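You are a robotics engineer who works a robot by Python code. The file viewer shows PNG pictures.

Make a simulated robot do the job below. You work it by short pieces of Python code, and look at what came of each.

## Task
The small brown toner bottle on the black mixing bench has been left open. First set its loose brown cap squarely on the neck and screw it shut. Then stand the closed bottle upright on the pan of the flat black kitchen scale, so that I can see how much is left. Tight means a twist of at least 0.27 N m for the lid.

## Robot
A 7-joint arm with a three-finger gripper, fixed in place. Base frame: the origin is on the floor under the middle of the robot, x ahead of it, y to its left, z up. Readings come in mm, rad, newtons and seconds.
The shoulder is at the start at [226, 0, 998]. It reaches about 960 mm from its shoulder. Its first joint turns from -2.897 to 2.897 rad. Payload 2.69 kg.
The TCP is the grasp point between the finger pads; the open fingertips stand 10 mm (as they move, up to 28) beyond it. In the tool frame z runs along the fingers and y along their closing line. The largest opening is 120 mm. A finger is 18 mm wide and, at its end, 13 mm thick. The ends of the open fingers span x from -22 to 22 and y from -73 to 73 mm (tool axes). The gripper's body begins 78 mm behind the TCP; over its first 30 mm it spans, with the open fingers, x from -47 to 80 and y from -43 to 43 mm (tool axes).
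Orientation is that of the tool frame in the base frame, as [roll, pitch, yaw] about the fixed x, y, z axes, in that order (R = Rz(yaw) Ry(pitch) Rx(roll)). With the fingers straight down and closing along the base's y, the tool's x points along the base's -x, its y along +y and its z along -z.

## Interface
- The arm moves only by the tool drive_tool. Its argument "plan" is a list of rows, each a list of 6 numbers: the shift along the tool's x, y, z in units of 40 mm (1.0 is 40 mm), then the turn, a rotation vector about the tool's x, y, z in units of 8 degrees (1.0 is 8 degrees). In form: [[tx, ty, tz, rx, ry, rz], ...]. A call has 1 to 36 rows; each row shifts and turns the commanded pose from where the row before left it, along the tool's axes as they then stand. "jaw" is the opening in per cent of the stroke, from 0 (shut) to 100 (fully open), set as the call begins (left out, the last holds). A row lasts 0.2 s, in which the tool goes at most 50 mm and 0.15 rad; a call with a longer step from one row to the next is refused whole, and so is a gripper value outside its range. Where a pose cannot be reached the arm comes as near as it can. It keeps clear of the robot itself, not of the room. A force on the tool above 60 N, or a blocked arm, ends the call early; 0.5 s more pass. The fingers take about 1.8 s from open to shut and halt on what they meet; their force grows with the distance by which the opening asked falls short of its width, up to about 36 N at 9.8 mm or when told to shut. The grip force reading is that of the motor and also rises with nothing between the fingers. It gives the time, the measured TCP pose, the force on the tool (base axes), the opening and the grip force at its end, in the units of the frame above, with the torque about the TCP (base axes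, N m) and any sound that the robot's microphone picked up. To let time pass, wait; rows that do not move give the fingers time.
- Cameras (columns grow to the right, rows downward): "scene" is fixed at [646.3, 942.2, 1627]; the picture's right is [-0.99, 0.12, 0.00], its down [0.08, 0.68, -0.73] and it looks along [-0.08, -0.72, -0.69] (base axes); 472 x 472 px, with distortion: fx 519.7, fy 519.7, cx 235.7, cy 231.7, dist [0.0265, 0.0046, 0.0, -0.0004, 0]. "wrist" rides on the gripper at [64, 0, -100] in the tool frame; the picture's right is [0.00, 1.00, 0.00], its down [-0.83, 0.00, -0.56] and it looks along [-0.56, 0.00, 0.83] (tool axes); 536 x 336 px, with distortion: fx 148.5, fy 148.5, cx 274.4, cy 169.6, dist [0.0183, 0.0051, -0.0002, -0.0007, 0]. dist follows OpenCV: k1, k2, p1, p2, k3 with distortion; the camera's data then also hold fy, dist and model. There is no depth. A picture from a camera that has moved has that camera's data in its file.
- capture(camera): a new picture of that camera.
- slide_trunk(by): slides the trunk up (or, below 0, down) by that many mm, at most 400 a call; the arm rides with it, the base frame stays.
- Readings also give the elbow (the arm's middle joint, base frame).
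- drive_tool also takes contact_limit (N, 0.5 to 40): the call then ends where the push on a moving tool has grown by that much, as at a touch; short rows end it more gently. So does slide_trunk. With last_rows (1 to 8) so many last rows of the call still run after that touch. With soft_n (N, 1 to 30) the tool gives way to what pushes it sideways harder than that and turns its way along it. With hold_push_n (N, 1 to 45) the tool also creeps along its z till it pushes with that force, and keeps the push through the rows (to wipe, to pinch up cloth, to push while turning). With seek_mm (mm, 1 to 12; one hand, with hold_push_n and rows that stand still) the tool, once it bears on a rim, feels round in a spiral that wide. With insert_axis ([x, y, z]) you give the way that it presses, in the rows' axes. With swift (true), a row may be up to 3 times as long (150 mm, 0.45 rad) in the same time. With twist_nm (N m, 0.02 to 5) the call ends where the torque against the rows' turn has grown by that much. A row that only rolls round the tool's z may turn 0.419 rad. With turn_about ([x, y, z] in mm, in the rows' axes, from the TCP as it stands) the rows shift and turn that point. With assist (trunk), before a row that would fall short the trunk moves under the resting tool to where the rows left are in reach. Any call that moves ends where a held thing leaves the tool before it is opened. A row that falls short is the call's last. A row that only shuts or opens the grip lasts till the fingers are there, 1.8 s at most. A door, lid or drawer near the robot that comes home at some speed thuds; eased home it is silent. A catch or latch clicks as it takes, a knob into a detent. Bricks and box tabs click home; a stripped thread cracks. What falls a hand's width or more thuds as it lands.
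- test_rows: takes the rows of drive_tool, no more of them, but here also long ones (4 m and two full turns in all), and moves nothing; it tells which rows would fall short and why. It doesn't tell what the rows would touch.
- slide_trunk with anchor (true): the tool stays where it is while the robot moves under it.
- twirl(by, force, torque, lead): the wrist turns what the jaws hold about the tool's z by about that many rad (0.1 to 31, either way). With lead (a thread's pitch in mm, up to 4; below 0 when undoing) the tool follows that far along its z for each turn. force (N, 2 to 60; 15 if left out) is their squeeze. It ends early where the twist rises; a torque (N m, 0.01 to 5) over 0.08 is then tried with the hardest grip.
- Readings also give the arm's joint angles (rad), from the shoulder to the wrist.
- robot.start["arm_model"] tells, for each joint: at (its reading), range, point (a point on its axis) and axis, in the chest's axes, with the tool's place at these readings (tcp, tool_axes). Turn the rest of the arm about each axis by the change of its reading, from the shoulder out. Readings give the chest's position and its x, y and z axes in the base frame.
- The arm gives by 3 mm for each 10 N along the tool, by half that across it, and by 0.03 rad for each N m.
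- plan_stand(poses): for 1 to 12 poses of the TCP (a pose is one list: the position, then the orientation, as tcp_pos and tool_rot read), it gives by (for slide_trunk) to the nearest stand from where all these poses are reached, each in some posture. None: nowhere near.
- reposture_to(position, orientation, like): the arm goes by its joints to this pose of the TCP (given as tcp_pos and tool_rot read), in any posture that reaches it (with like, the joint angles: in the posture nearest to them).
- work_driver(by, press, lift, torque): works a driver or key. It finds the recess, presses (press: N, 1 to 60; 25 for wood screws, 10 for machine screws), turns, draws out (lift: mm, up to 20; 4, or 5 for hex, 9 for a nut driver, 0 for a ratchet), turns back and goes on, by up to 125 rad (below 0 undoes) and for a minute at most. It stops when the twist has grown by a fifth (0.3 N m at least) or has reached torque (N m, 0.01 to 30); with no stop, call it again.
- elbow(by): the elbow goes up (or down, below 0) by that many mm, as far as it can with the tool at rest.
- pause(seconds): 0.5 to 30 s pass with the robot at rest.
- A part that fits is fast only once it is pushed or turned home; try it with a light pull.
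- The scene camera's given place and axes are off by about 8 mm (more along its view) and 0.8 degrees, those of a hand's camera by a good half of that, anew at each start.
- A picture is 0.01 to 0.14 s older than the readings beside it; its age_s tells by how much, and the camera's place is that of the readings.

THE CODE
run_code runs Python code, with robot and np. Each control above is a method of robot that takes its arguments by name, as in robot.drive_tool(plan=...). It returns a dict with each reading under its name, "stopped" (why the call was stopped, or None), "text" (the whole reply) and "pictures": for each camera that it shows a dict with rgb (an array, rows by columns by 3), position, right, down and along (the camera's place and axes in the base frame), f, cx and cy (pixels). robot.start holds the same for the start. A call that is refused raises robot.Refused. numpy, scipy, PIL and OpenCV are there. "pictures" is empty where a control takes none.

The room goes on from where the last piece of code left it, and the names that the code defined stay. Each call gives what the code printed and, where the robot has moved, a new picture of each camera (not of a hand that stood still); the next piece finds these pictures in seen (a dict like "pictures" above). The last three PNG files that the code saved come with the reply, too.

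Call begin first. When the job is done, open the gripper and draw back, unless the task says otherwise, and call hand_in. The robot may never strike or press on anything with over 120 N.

Request:
begin()

```text
The code runs in /workdir/runs/start0.
time: 0.0
tcp_pos: [287.6, 336.3, 1134.1]
tool_rot: [-3.141, 0.0, -3.142]
ft_force: [-0.6, 0.4, 0.2]
ft_torque: [0.03, -0.03, 0.02]
opening: 119.8
grip_force: 0.0
joint angles: [-0.248, 2.122, -0.908, 1.794, -0.82, 1.977, -0.745]
elbow: [504.9, 98.2, 1205.1]
trunk travel left (down, up): [-575.0, 38.0]
chest position: [126.8, 0.0, 997.4]
chest axes: [[1.0, -0.0004, 0.0], [0.0004, 1.0, 0.0], [0.0, 0.0, 1.0]]
at 0 s; pictures: scene, wrist
```

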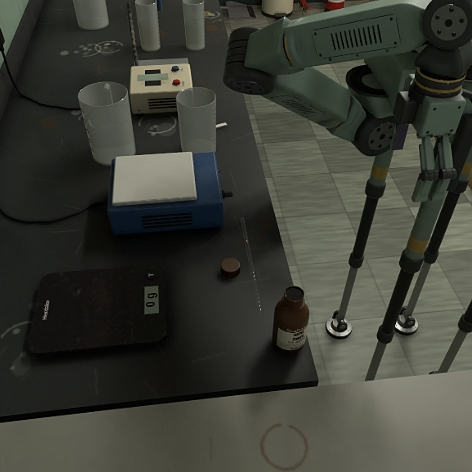

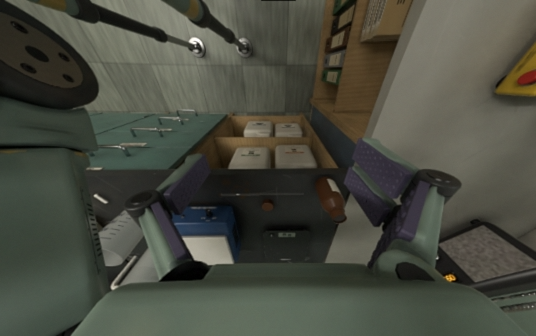

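```python
import numpy as np, cv2
from PIL import Image
s=robot.start
for k,v in s.items():
    if k!='pictures': print(k,v)
for c,p in s['pictures'].items():
    print(c,{k:v for k,v in p.items() if k!='rgb'})
def save(p,name,box=None,sc=2):
    im=Image.fromarray(p['rgb'])
    if box: im=im.crop(box)
    im=im.resize((int(im.width*sc),int(im.height*sc)),Image.LANCZOS); im.save(name)
save(s['pictures']['scene'],'a.png',None,2.5)
save(s['pictures']['scene'],'b.png',(200,230,340,370),7)
save(s['pictures']['wrist'],'c.png',None,3)
```

```text
stopped None
text time: 0.0
tcp_pos: [287.6, 336.3, 1134.1]
tool_rot: [-3.141, 0.0, -3.142]
ft_force: [-0.6, 0.4, 0.2]
ft_torque: [0.03, -0.03, 0.02]
opening: 119.8
grip_force: 0.0
joint angles: [-0.248, 2.122, -0.908, 1.794, -0.82, 1.977, -0.745]
elbow: [504.9, 98.2, 1205.1]
trunk travel left (down, up): [-575.0, 38.0]
chest position: [126.8, 0.0, 997.4]
chest axes: [[1.0, -0.0004, 0.0], [0.0004, 1.0, 0.0], [0.0, 0.0, 1.0]]
time 0.0
tcp_pos [287.6, 336.3, 1134.1]
tool_rot [-3.141, 0.0, -3.142]
ft_force [-0.6, 0.4, 0.2]
ft_torque [0.03, -0.03, 0.02]
opening 119.8
grip_force 0.0
joint angles [-0.248, 2.122, -0.908, 1.794, -0.82, 1.977, -0.745]
elbow [504.9, 98.2, 1205.1]
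trunk travel left (down, up) [-575.0, 38.0]
chest position [126.8, 0.0, 997.4]
chest axes [[1.0, -0.0004, 0.0], [0.0004, 1.0, 0.0], [0.0, 0.0, 1.0]]
arm_model {'at': [-0.24696, 2.12145, -0.90809, 1.7935, -0.821, 1.97711, -0.74543], 'range': [[-2.86234, 2.86234], [-1.15192, 2.16421], [-2.56563, 2.56563], [0.03491, 2.56563], [-2.86234, 2.86234], [-2.00713, 2.00713], [-3.00197, 3.00197]], 'point': [[100.0, 0.0, 100.0], [100.0, 0.0, 0.0], [189.2, 22.5, 56.5], [379.7, 99.2, 206.9], [326.4, 183.4, 274.6], [161.2, 335.9, 371.4], [161.2, 335.9, 301.4]], 'axis': [[0.0, 0.0, -1.0], [0.2445, -0.9697, 0.0], [0.8263, 0.2083, 0.5232], [-0.2495, -0.6975, 0.6718], [-0.6749, 0.6227, 0.3958], [-0.6782, -0.7349, -0.0004], [-0.0002, 0.0007, -1.0]], 'slides': [False, False, False, False, False, False, False], 'tcp': [161.1, 336.0, 136.0], 'tool_axes': [[-1.0, 0.0, 0.0002], [0.0, 1.0, 0.0007], [-0.0002, 0.0007, -1.0]]}
scene {'position': array([ 646.3,  942.2, 1627. ]), 'right': array([-0.9932,  0.1162,  0.    ]), 'down': array([ 0.0799,  0.6832, -0.7259]), 'along': array([-0.0844, -0.721 , -0.6878]), 'f': 519.7, 'cx': 235.7, 'cy': 231.7, 'fy': 519.7, 'dist': array([ 0.0265,  0.0046,  0.    , -0.0004,  0.    ]), 'model': 'radial', 'age_s': 0.078}
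wrist {'position': array([ 224.8,  335.4, 1232.9]), 'right': array([-4.4e-03,  1.0e+00, -6.0e-04]), 'down': array([0.8315, 0.0039, 0.5554]), 'along': array([ 0.5554,  0.0019, -0.8316]), 'f': 148.5, 'cx': 274.4, 'cy': 169.6, 'fy': 148.5, 'dist': array([ 0.0183,  0.0051, -0.0002, -0.0007,  0.    ]), 'model': 'radial', 'age_s': 0.029}
at 0 s; pictures: a.png, b.png, c.png
```

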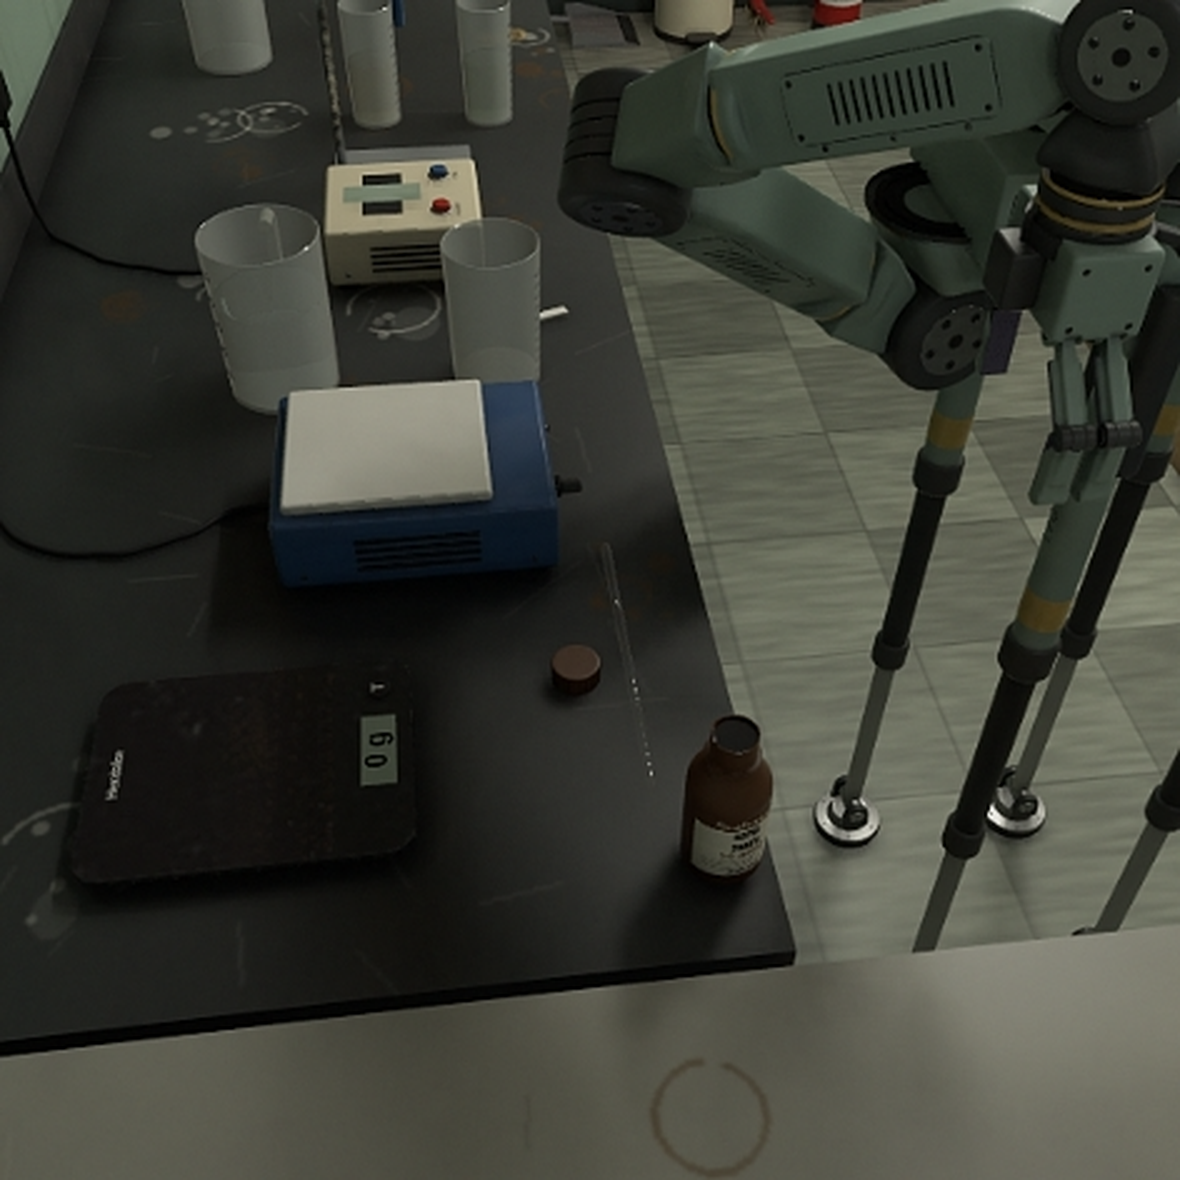

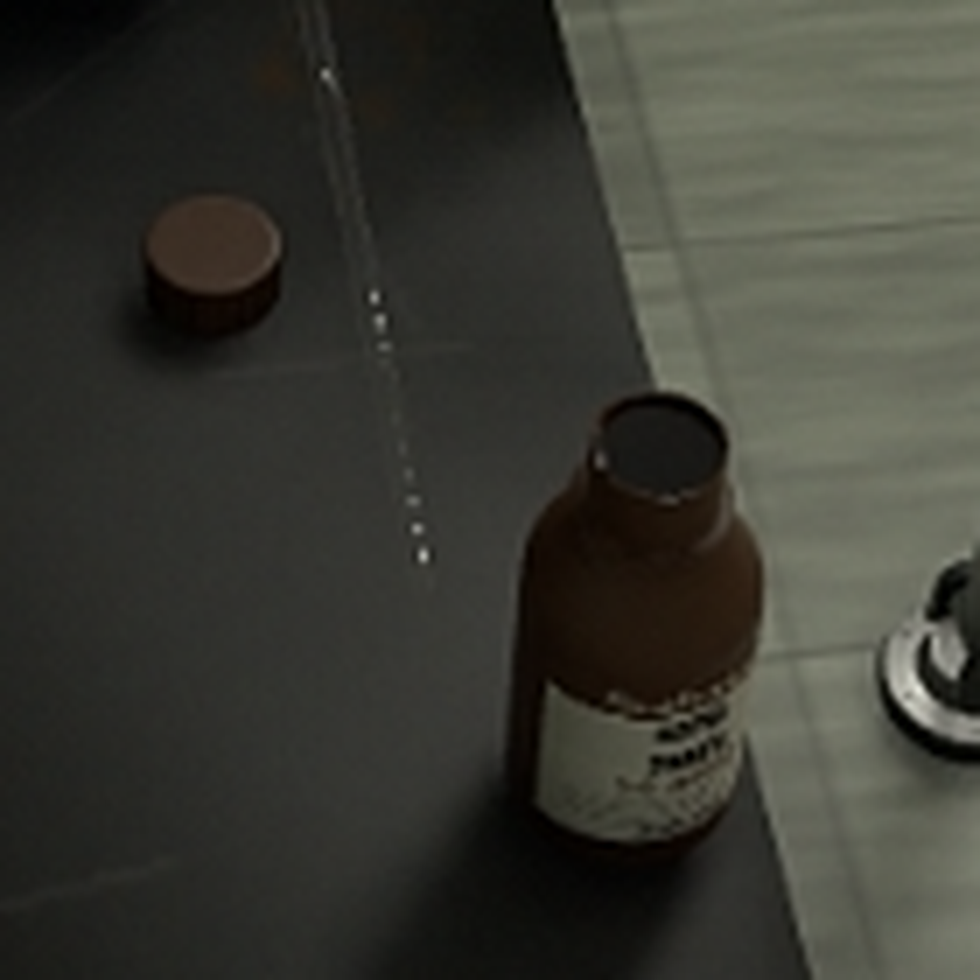

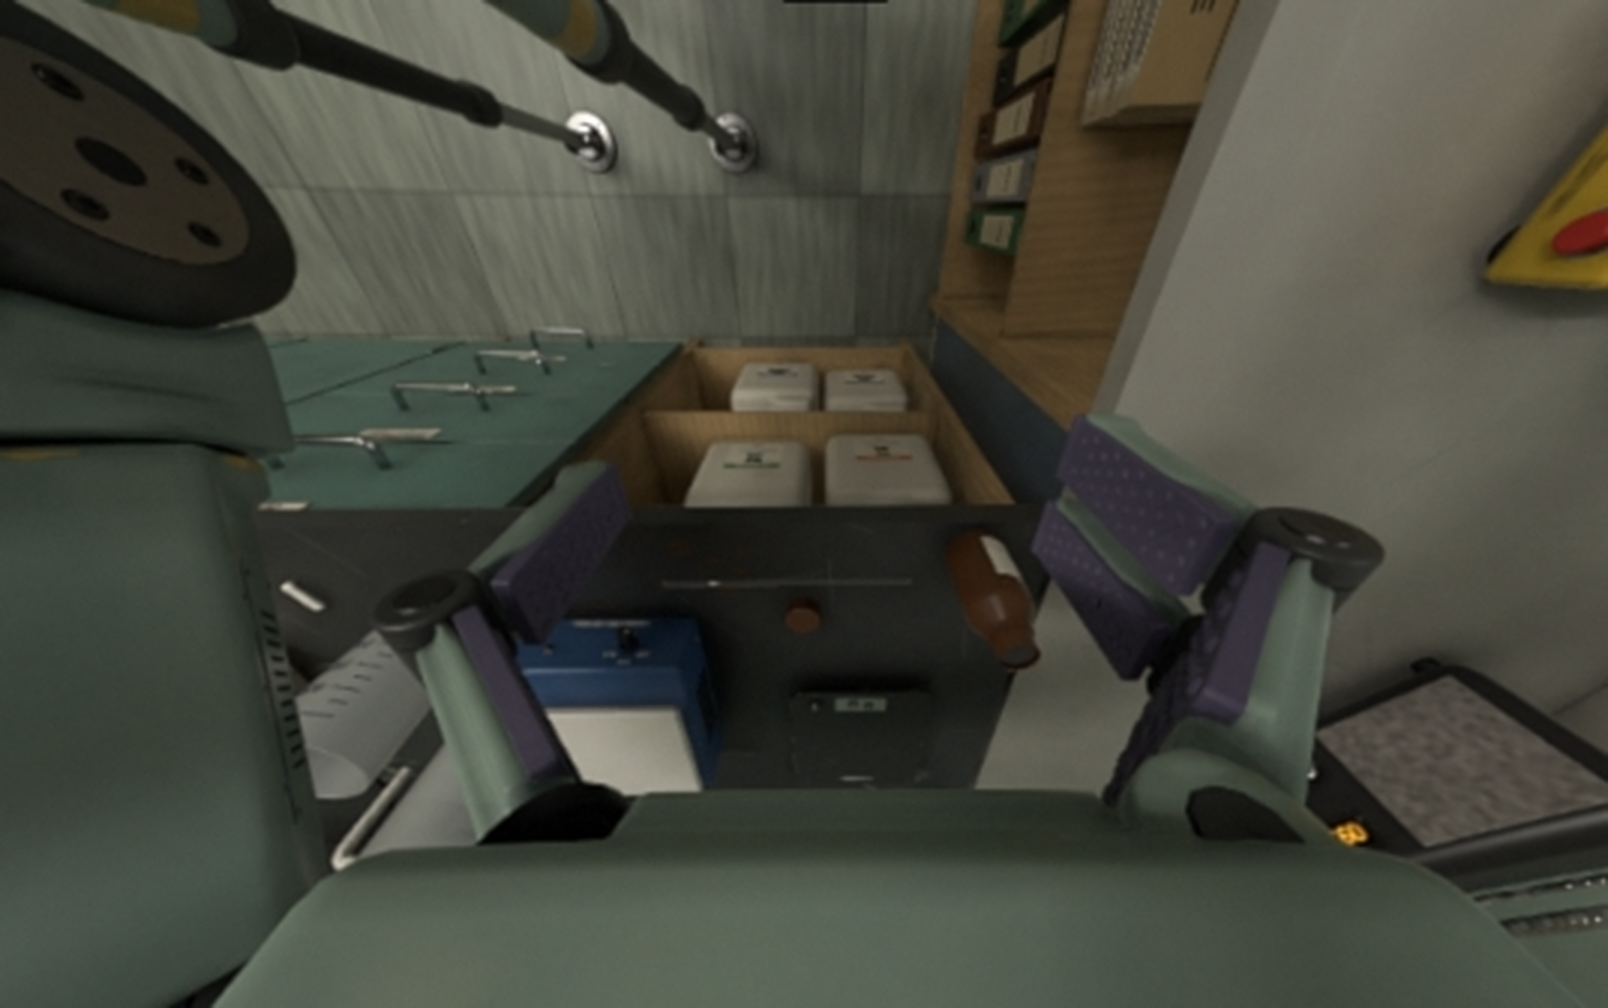

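```python
from scipy.spatial.transform import Rotation as Rot
def ray(p,u,v):
    K=np.array([[p['f'],0,p['cx']],[0,p['fy'],p['cy']],[0,0,1]])
    n=cv2.undistortPoints(np.array([[[u,v]]],float),K,np.array(p['dist'],float))[0,0]
    d=n[0]*np.array(p['right'])+n[1]*np.array(p['down'])+np.array(p['along'])
    return np.array(p['position'],float),d/np.linalg.norm(d)
def proj(p,X):
    X=np.atleast_2d(X).astype(float)-p['position']
    c=np.stack([X@p['right'],X@p['down'],X@p['along']],1)
    K=np.array([[p['f'],0,p['cx']],[0,p['fy'],p['cy']],[0,0,1]])
    return cv2.projectPoints(c,np.zeros(3),np.zeros(3),K,np.array(p['dist'],float))[0][:,0]
def tri(rs):
    A=np.zeros((3,3));b=np.zeros(3)
    for o,d in rs:
        M=np.eye(3)-np.outer(d,d);A+=M;b+=M@o
    X=np.linalg.solve(A,b)
    return X,[np.linalg.norm((np.eye(3)-np.outer(d,d))@(X-o)) for o,d in rs]
def onz(p,u,v,z):
    o,d=ray(p,u,v);return o+d*(z-o[2])/d[2]
S0=s['pictures']['scene'];W0=s['pictures']['wrist']
def P(x,y,sc,box=(0,0)): return ((x+.5)/sc-.5+box[0],(y+.5)/sc-.5+box[1])
print('cap',tri([ray(S0,*P(213,245,7,(200,230))),ray(W0,*P(803,619,3))]))
print('neck',tri([ray(S0,*P(661,447,7,(200,230))),ray(W0,*P(1019,656,3))]))
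print('disp',tri([ray(S0,*P(379,750,2.5)),ray(W0,*P(860,704,3))]))
print('T',tri([ray(S0,*P(378,688,2.5)),ray(W0,*P(814,706,3))]))
print('logo',tri([ray(S0,*P(115,775,2.5)),ray(W0,*P(857,778,3))]))
print('stir',tri([ray(S0,*P(567,311,2.5)),ray(W0,*P(286,587,3))]))
```

```text
cap (array([575.36446368, 306.8294514 , 924.3863158 ]), [np.float64(12.512840097554891), np.float64(12.51284009755478)])
neck (array([ 496.14447254,  468.4405361 , 1028.83325459]), [np.float64(11.096925625341443), np.float64(11.096925625341461)])
disp (array([718.42773632, 372.36487889, 925.201415  ]), [np.float64(11.636289363051054), np.float64(11.636289363051166)])
T (array([719.52371452, 317.64152994, 927.34697716]), [np.float64(11.610150783164642), np.float64(11.610150783164562)])
logo (array([892.66598919, 376.02510326, 926.63034474]), [np.float64(12.809454345263317), np.float64(12.809454345263353)])
stir (array([ 536.66652577, -187.42632392,  912.60431088]), [np.float64(9.923382696368344), np.float64(9.923382696368302)])
at 0 s; pictures: none, as the robot has not moved
```

```python
state={'r':s}
def Rof(r): return Rot.from_euler('xyz',r['tool_rot']).as_matrix()
def Rdown(yaw_deg=0,tilt=0):
    # yaw about base z from the standard down pose; tilt about the tool y
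    return Rot.from_euler('z',yaw_deg,degrees=True).as_matrix()@np.diag([-1.,1,-1])@Rot.from_euler('y',tilt,degrees=True).as_matrix()
def rows_to(p0,R0,p1,R1,step=25,astep=0.1,n=None):
    p0=np.array(p0,float);p1=np.array(p1,float)
    rv=Rot.from_matrix(R0.T@R1).as_rotvec()
    if n is None: n=int(max(1,np.ceil(np.linalg.norm(p1-p0)/step),np.ceil(np.linalg.norm(rv)/astep)))
    rows=[];R=R0.copy()
    for i in range(n):
        d=R.T@(p1-p0)/n
        rows.append(list(d/40)+list(rv/n/np.radians(8)))
        R=R@Rot.from_rotvec(rv/n).as_matrix()
    return [[float(x) for x in r] for r in rows]
def brief(r):
    print('t',r['time'],'pos',r['tcp_pos'],'rot',r['tool_rot'],'F',r['ft_force'],'T',r['ft_torque'],'open',r['opening'],'grip',r['grip_force'],'stopped',r['stopped'])
def upd(r,show=True):
    state['r']=r
    if show: brief(r)
    return r
def go(p,R=None,step=25,astep=0.1,show=True,**kw):
    r=state['r'];R0=Rof(r)
    if R is None:R=R0
    rows=rows_to(r['tcp_pos'],R0,p,R,step,astep)
    assert len(rows)<=36,len(rows)
    return upd(robot.drive_tool(plan=rows,**kw),show)
def test(p,R,step=25):
    r=state['r'];return robot.test_rows(plan=rows_to(r['tcp_pos'],Rof(r),p,R,50,0.15))['text']
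views=[]
def snap(tag=''):
    c=robot.capture(camera='wrist');w=c['pictures']['wrist']
    c2=robot.capture(camera='scene');sc=c2['pictures']['scene']
    views.append(dict(tag=tag,w=w,s=sc,pos=np.array(state['r']['tcp_pos']),R=Rof(state['r']),open=state['r']['opening']))
    return views[-1]
v=snap('start')
print(test([480,340,1134],Rdown()))
print(test([575,307,920],Rdown()))
print(test([496,468,1050],Rdown()))
r=go([480,340,1134],Rdown())
print(r['text'])
v=snap('a')
save(v['w'],'a.png',None,3)
```

```text
every row is in reach
every row is in reach
every row is in reach
t 2.1 pos [474.3, 340.7, 1133.5] rot [3.142, -0.003, 3.142] F [0.5, -0.1, -0.9] T [0.0, 0.03, 0.02] open 119.8 grip 0.1 stopped None
time: 2.1
tcp_pos: [474.3, 340.7, 1133.5]
tool_rot: [3.142, -0.003, 3.142]
ft_force: [0.5, -0.1, -0.9]
ft_torque: [0.0, 0.03, 0.02]
opening: 119.8
grip_force: 0.1
joint angles: [0.014, 2.103, -1.056, 1.562, -0.977, 2.014, -1.312]
elbow: [529.0, 26.7, 1194.9]
joints allow a turn about the tool's z of: [4.363, -1.571]
trunk travel left (down, up): [-575.0, 38.0]
chest position: [125.3, -0.4, 999.3]
chest axes: [[1.0, 0.0, 0.0001], [0.0, 1.0, 0.0], [-0.0001, 0.0, 1.0]]
at 2 s; pictures: scene, wrist, a.png
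```

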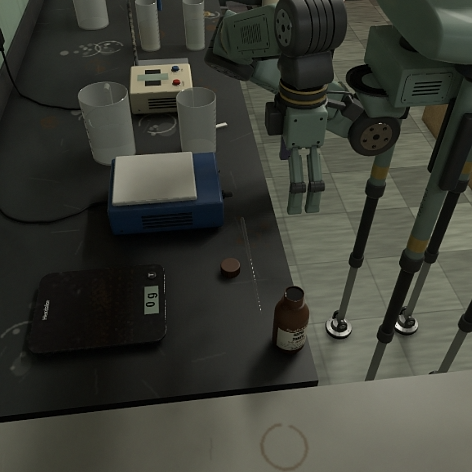

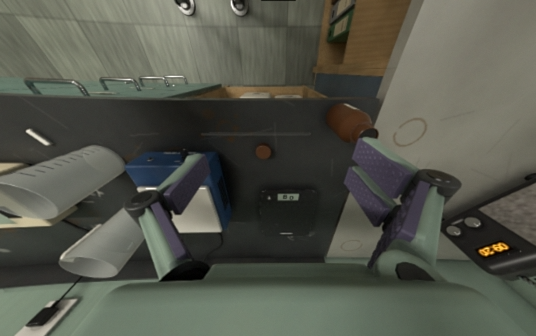

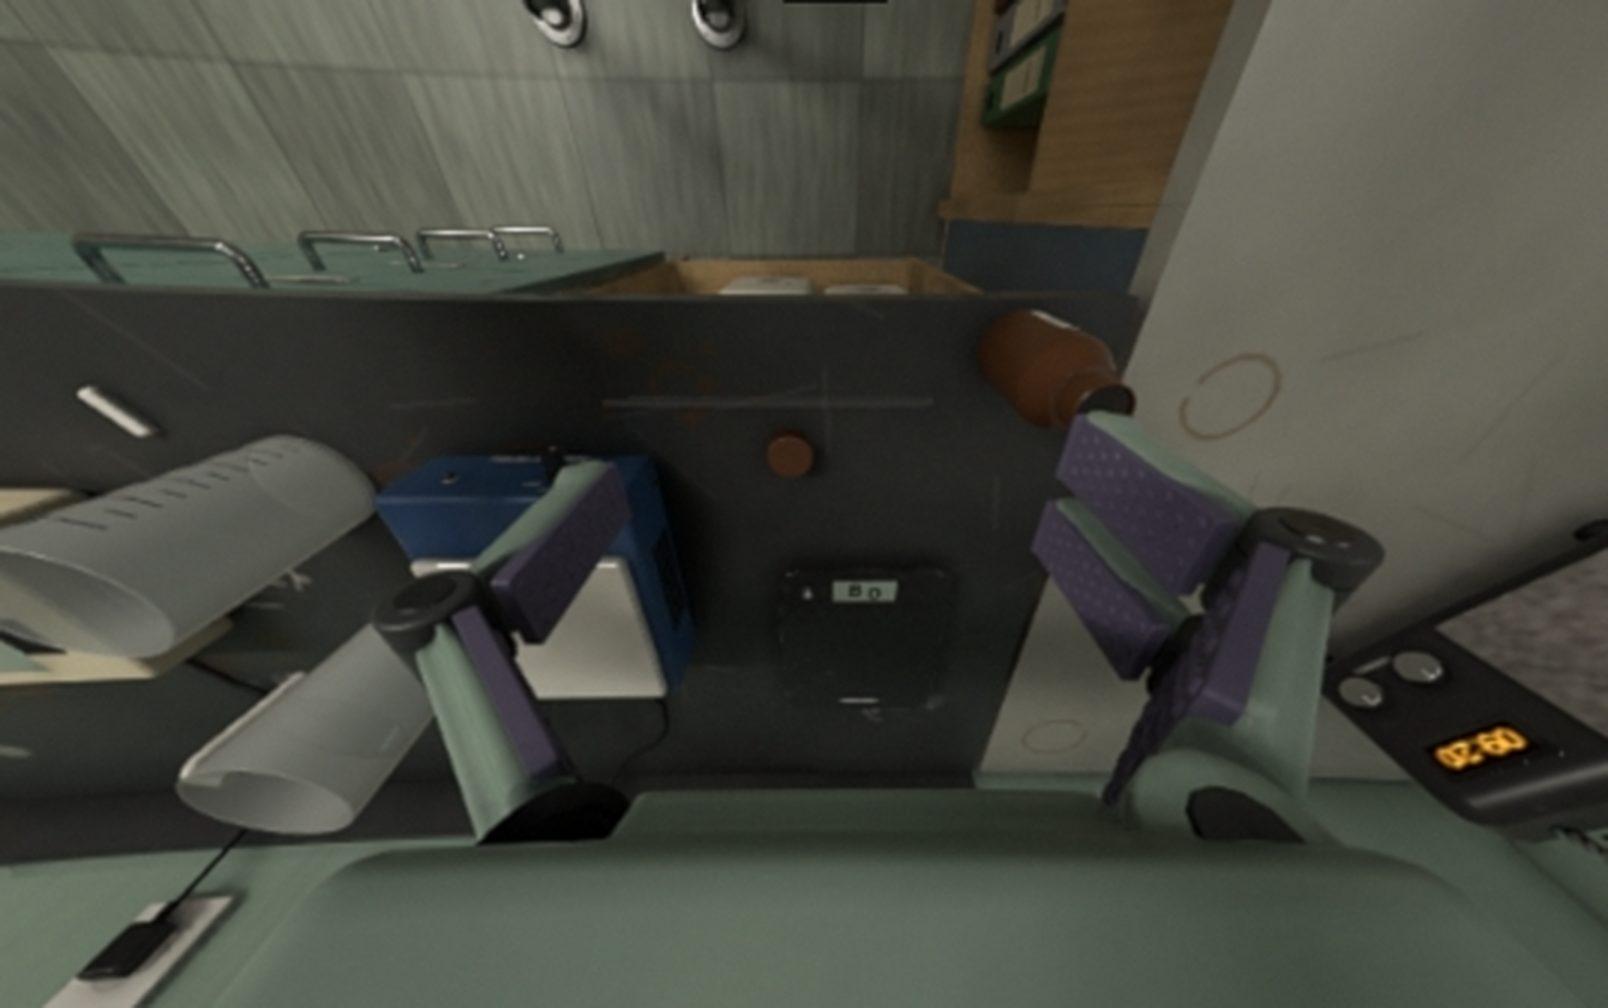

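```python
c=robot.capture(camera='wrist');print(c['text']);print({k:v for k,v in c['pictures']['wrist'].items() if k!='rgb'})
print({k:v for k,v in views[-1]['w'].items() if k!='rgb'})
r=upd(robot.pause(seconds=1))
r=upd(robot.drive_tool(plan=[[0]*6]*2))
```

```text
taken
{'position': array([ 410.8,  339.2, 1233.3]), 'right': array([-0.0049,  1.    , -0.001 ]), 'down': array([0.8329, 0.0046, 0.5535]), 'along': array([ 0.5535,  0.0018, -0.8329]), 'f': 148.5, 'cx': 274.4, 'cy': 169.6, 'fy': 148.5, 'dist': array([ 0.0183,  0.0051, -0.0002, -0.0007,  0.    ]), 'model': 'radial', 'age_s': 0.038}
{'position': array([ 410.8,  339.2, 1233.3]), 'right': array([-0.0049,  1.    , -0.001 ]), 'down': array([0.8329, 0.0046, 0.5535]), 'along': array([ 0.5535,  0.0018, -0.8329]), 'f': 148.5, 'cx': 274.4, 'cy': 169.6, 'fy': 148.5, 'dist': array([ 0.0183,  0.0051, -0.0002, -0.0007,  0.    ]), 'model': 'radial', 'age_s': 0.038}
t 3.1 pos [473.9, 340.7, 1133.6] rot [-3.14, 0.002, 3.141] F [0.5, 0.1, -0.2] T [0.02, 0.01, 0.04] open 119.8 grip 0.1 stopped None
t 3.6 pos [473.9, 340.7, 1133.6] rot [-3.14, 0.002, 3.141] F [0.4, -0.4, 0.1] T [-0.01, 0.02, 0.02] open 119.8 grip 0.0 stopped None
at 4 s; pictures: scene, wrist
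```

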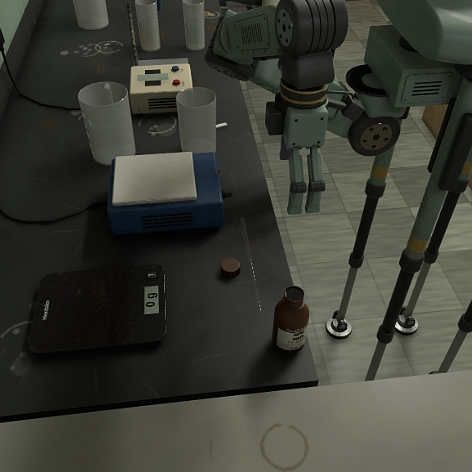

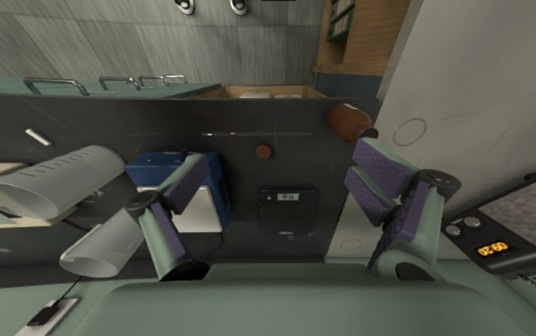

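```python
views.pop()
v=snap('a')
for i,(p,yaw) in enumerate([([496,460,1134],0),([560,400,1100],0),([575,307,1040],0)]):
    r=go(p,Rdown(yaw)); r=upd(robot.pause(seconds=0.5)); print(r['joint angles'],r['elbow'],r['chest position'])
    v=snap('b%d'%i); save(v['w'],'abc'[i]+'.png',None,3)
```

```text
t 5.1 pos [500.5, 460.9, 1134.8] rot [-3.139, -0.001, -3.141] F [0.2, -0.4, -0.2] T [0.02, -0.05, 0.0] open 119.8 grip 0.1 stopped None
t 5.6 pos [500.6, 460.8, 1134.9] rot [3.142, 0.0, 3.14] F [0.0, -0.3, 0.2] T [0.01, -0.01, 0.0] open 119.8 grip 0.2 stopped None
[-0.375, 2.14, -1.318, 1.094, -1.133, 2.019, -1.496] [492.6, 137.3, 1201.9] [125.4, -0.4, 999.2]
t 6.8 pos [560.6, 400.4, 1102.3] rot [3.14, 0.0, 3.14] F [-1.0, -0.3, 0.3] T [-0.01, 0.01, -0.01] open 119.8 grip 0.0 stopped None
t 7.3 pos [560.2, 400.1, 1102.1] rot [3.142, 0.0, 3.14] F [-0.4, 0.1, 0.7] T [0.01, 0.03, -0.01] open 119.8 grip 0.0 stopped None
[-0.127, 2.082, -1.276, 1.272, -1.129, 1.967, -1.573] [530.0, 71.4, 1185.3] [125.4, -0.4, 998.9]
t 8.7 pos [577.0, 306.8, 1038.9] rot [3.137, 0.0, -3.14] F [0.2, 0.9, -0.6] T [0.01, -0.01, 0.0] open 119.8 grip 0.0 stopped None
t 9.2 pos [577.1, 306.9, 1039.1] rot [3.14, 0.001, 3.14] F [0.7, -0.2, 0.4] T [-0.03, -0.01, 0.0] open 119.8 grip 0.1 stopped None
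[0.195, 1.963, -1.196, 1.644, -1.129, 1.885, -1.546] [553.9, -31.8, 1148.8] [125.4, -0.4, 998.9]
at 9 s; pictures: scene, wrist, a.png, b.png, c.png
```

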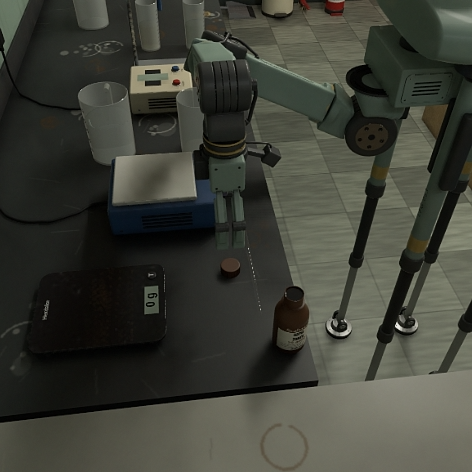

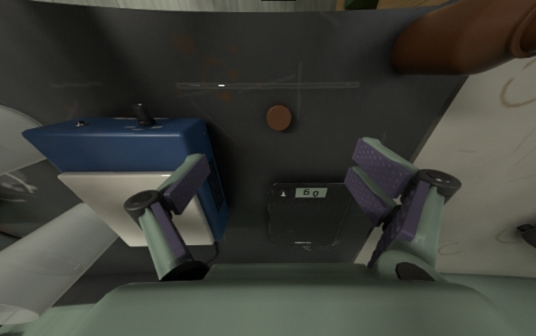

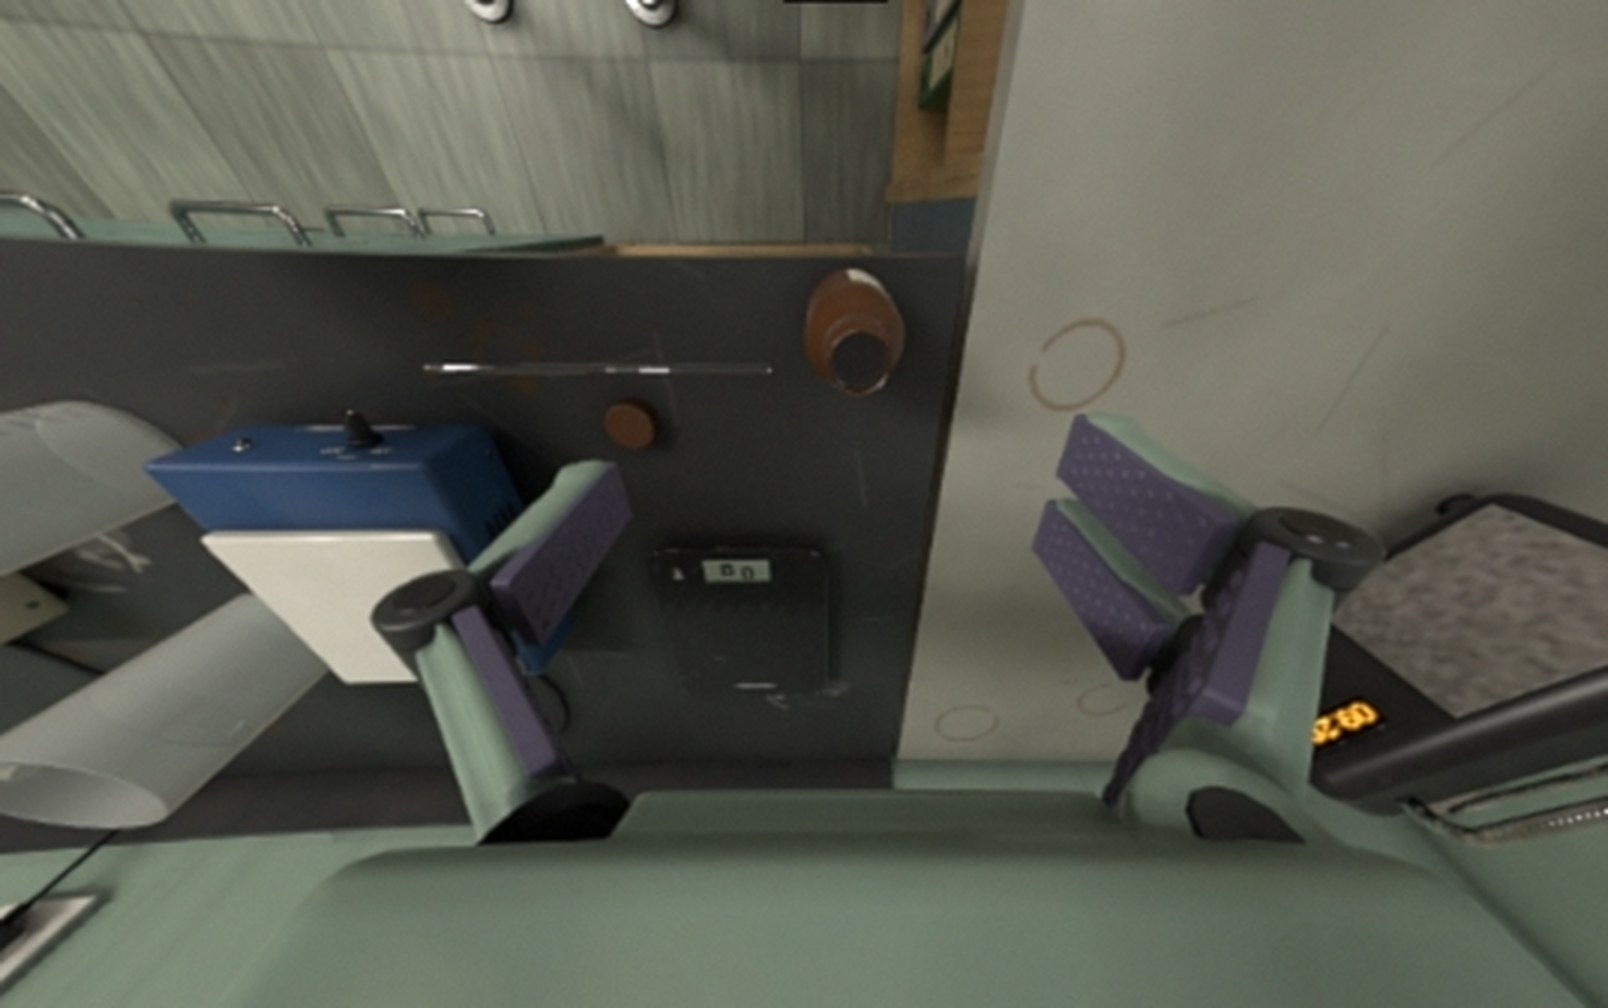

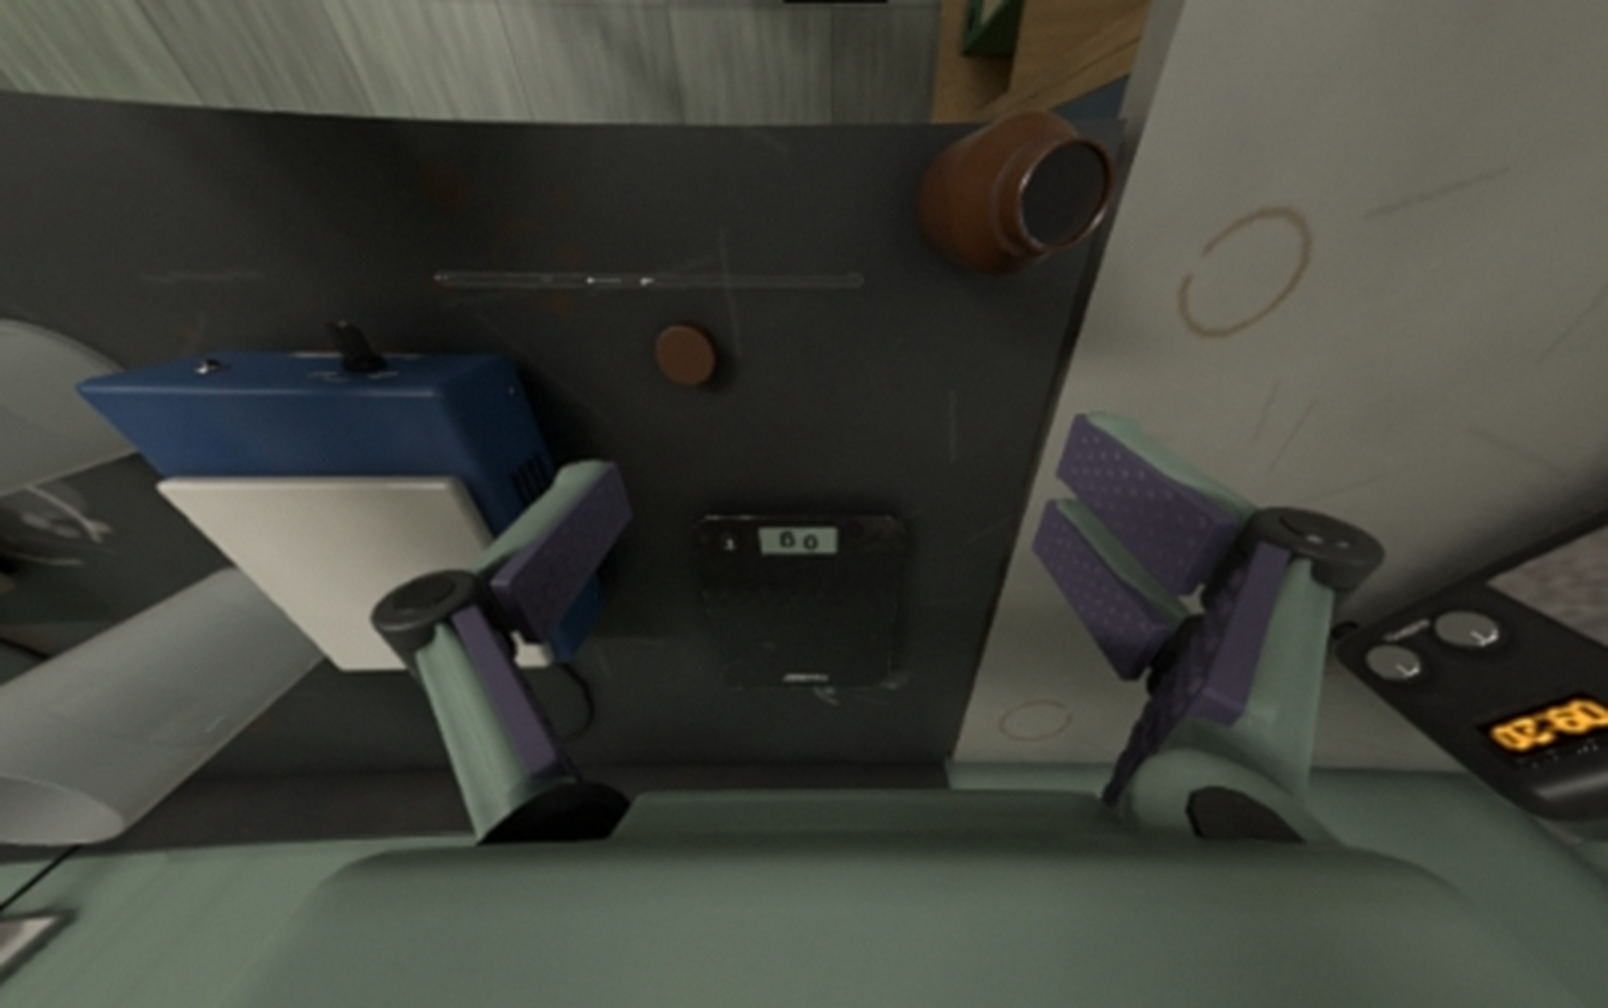

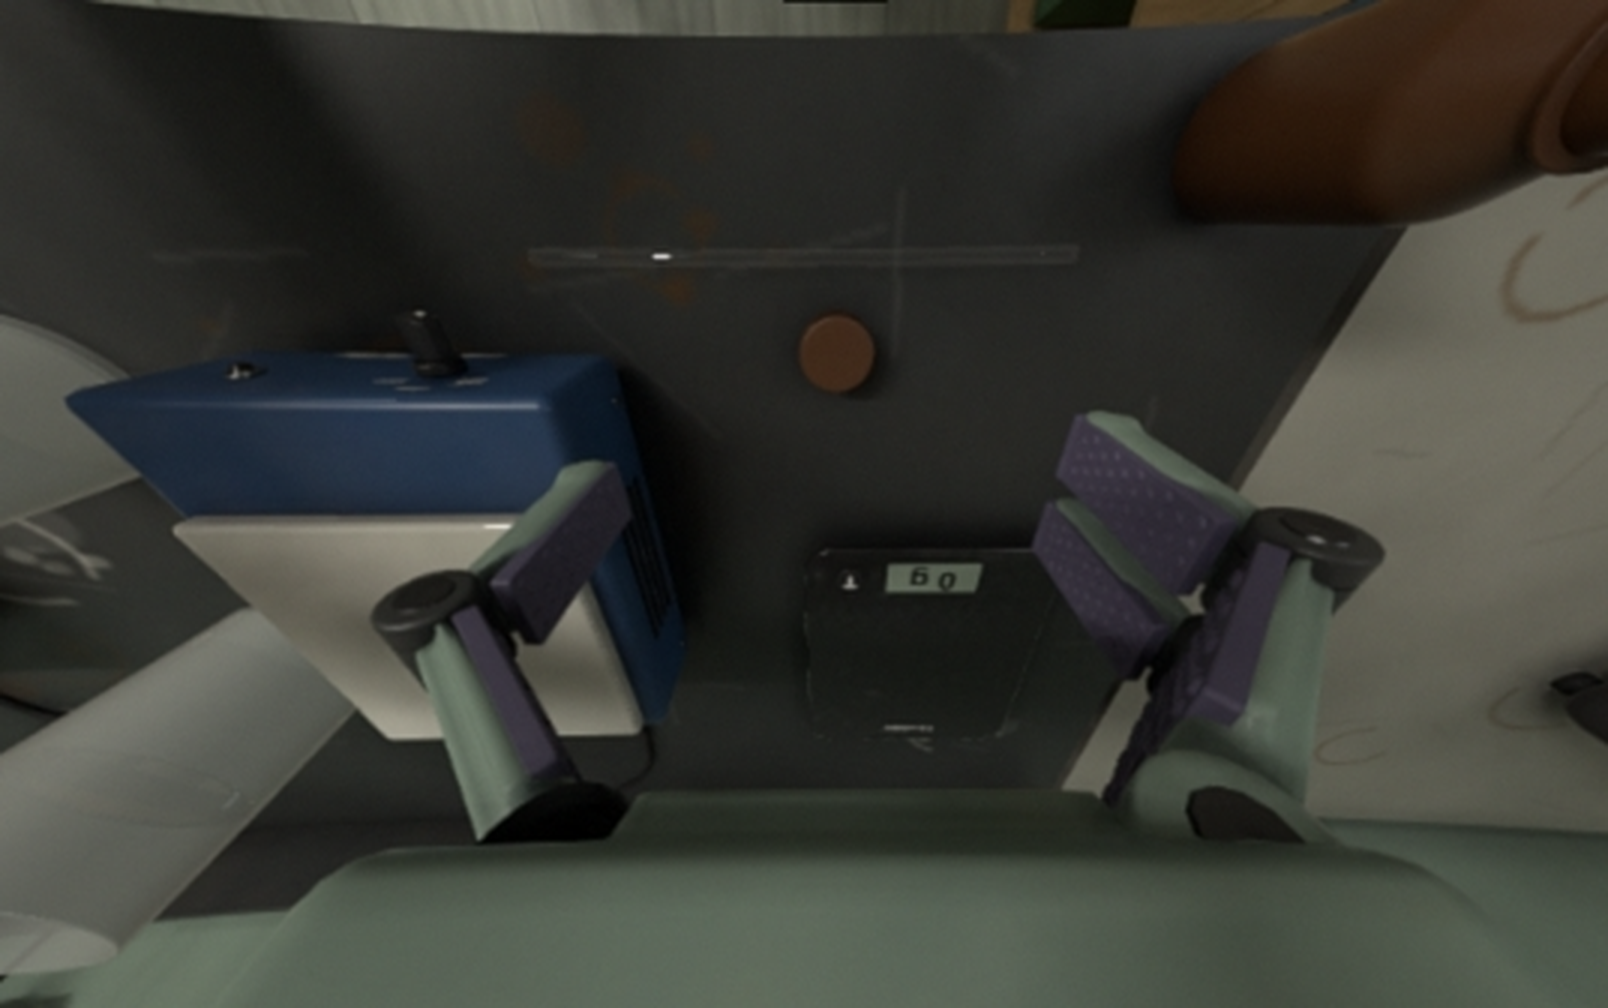

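```python
print([v['tag'] for v in views])
obs={
'cap':{0:(803,619),1:(790,456),2:(629,425),3:(685,355),4:(837,353)},
'neck':{0:(1019,656),2:(859,361),3:(1066,193)},
'disp':{0:(860,704),1:(864,591),2:(736,570),3:(798,540),4:(933,578)},
'T':{0:(814,706),1:(807,594),2:(678,574),3:(730,544),4:(850,582)},
'logo':{0:(857,778),1:(858,700),2:(755,686),3:(805,677),4:(908,728)},
'rodL':{0:(662,583),1:(604,404),2:(424,369),3:(436,278),4:(530,257)},
'rodR':{0:(911,581),1:(932,402),2:(771,370),3:(862,281),4:(1078,254)},
'switch':{0:(548,650),1:(450,478),2:(242,444),3:(208,367),4:(240,371)},
'benchcorner':{1:(1137,296),2:(964,256),3:(1126,121)},
'plateFL':{1:(413,566),2:(204,538),3:(160,485),4:(176,526)},
}
for k,o in obs.items():
    X,res=tri([ray(views[i]['w'],*P(*uv,3)) for i,uv in o.items()]);print(k,X.round(1),np.round(res,1))
print('beaker',tri([ray(S0,*P(490,242,2.5)),ray(views[1]['w'],*P(70,600,3))]))
print('beaker2',tri([ray(S0,*P(258,236,2.5)),ray(views[1]['w'],*P(268,800,3))]))
```

```text
['start', 'a', 'b0', 'b1', 'b2']
cap [571.4 313.1 916.5] [2.1 0.2 0.9 1.9 1.2]
neck [ 493.9  477.4 1020.9] [0.9 1.  1. ]
disp [715.7 379.  917.6] [1.5 0.3 1.1 1.7 0.7]
T [719.9 324.1 917.7] [1.4 0.3 1.6 1.5 1.1]
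logo [893.6 382.  916.6] [2.9 0.4 1.8 2.4 0.3]
rodL [533.5 173.9 905.9] [2.5 0.5 1.7 1.5 1. ]
rodR [531.9 422.  902.5] [1.7 0.5 2.2 1.8 1.6]
switch [572.1  75.7 954.2] [1.1 0.7 0.6 1.8 1. ]
benchcorner [461.2 554.3 892.5] [0.8 0.7 0.4]
plateFL [626.   47.2 985.6] [0.4 1.  1.4 1.8]
beaker (array([ 614.26932551, -110.83151702, 1035.0428427 ]), [np.float64(10.999142843172871), np.float64(10.999142843173155)])
beaker2 (array([ 814.47260385, -108.71316216, 1056.8739554 ]), [np.float64(8.659666745738962), np.float64(8.659666745738884)])
at 9 s; pictures: none, as the robot has not moved
```

```python
cmd={'p':np.array([576.3,305.4,1037.4]),'R':Rdown(0)}
def mv(p=None,R=None,step=25,astep=0.12,show=True,settle=True,**kw):
    p=cmd['p'] if p is None else np.array(p,float); R=cmd['R'] if R is None else R
    rows=rows_to(cmd['p'],cmd['R'],p,R,step,astep)
    if settle: rows=rows+[[0]*6]*2
    assert len(rows)<=36,len(rows)
    r=robot.drive_tool(plan=rows,**kw)
    if r['stopped'] is None: cmd['p']=p.copy();cmd['R']=R.copy()
    else: cmd['p']=np.array(r['tcp_pos']);cmd['R']=Rof(r)
    upd(r,show)
    if show: print('   elbow',r['elbow'],'q',r['joint angles'])
    return r
for i,yaw in enumerate([80,-80,-170]):
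    if yaw==-80: mv(R=Rdown(0))
    mv(R=Rdown(yaw))
    v=snap('c%d'%i); save(v['w'],'abc'[i]+'.png',None,3)
```

```text
t 12.0 pos [576.0, 306.3, 1037.5] rot [3.137, -0.001, -1.742] F [-0.9, -0.2, 0.8] T [0.05, 0.02, 0.0] open 119.8 grip 0.2 stopped None
   elbow [564.2, -23.2, 1125.2] q [0.164, 1.89, -1.129, 1.648, -1.185, 1.96, -2.909]
t 14.9 pos [575.6, 306.5, 1036.0] rot [3.135, 0.002, -3.137] F [0.5, 0.7, -0.2] T [0.01, 0.01, -0.02] open 119.8 grip 0.1 stopped None
   elbow [543.1, -41.3, 1169.5] q [0.232, 2.032, -1.253, 1.662, -1.07, 1.805, -1.58]
t 18.0 pos [576.7, 306.9, 1036.6] rot [3.141, -0.001, 1.749] F [0.1, 0.3, -0.4] T [-0.03, 0.02, -0.01] open 119.8 grip 0.0 stopped None
   elbow [540.2, -42.1, 1175.5] q [0.234, 2.053, -1.269, 1.651, -1.052, 1.796, -0.195]
t 21.3 pos [575.9, 306.2, 1035.9] rot [-3.139, 0.0, 0.179] F [0.5, 0.2, 0.1] T [0.04, -0.01, 0.01] open 119.8 grip 0.1 stopped None
   elbow [537.9, -41.5, 1180.0] q [0.244, 2.077, -1.286, 1.655, -1.03, 1.773, 1.363]
at 21 s; pictures: scene, wrist, a.png, b.png, c.png
```

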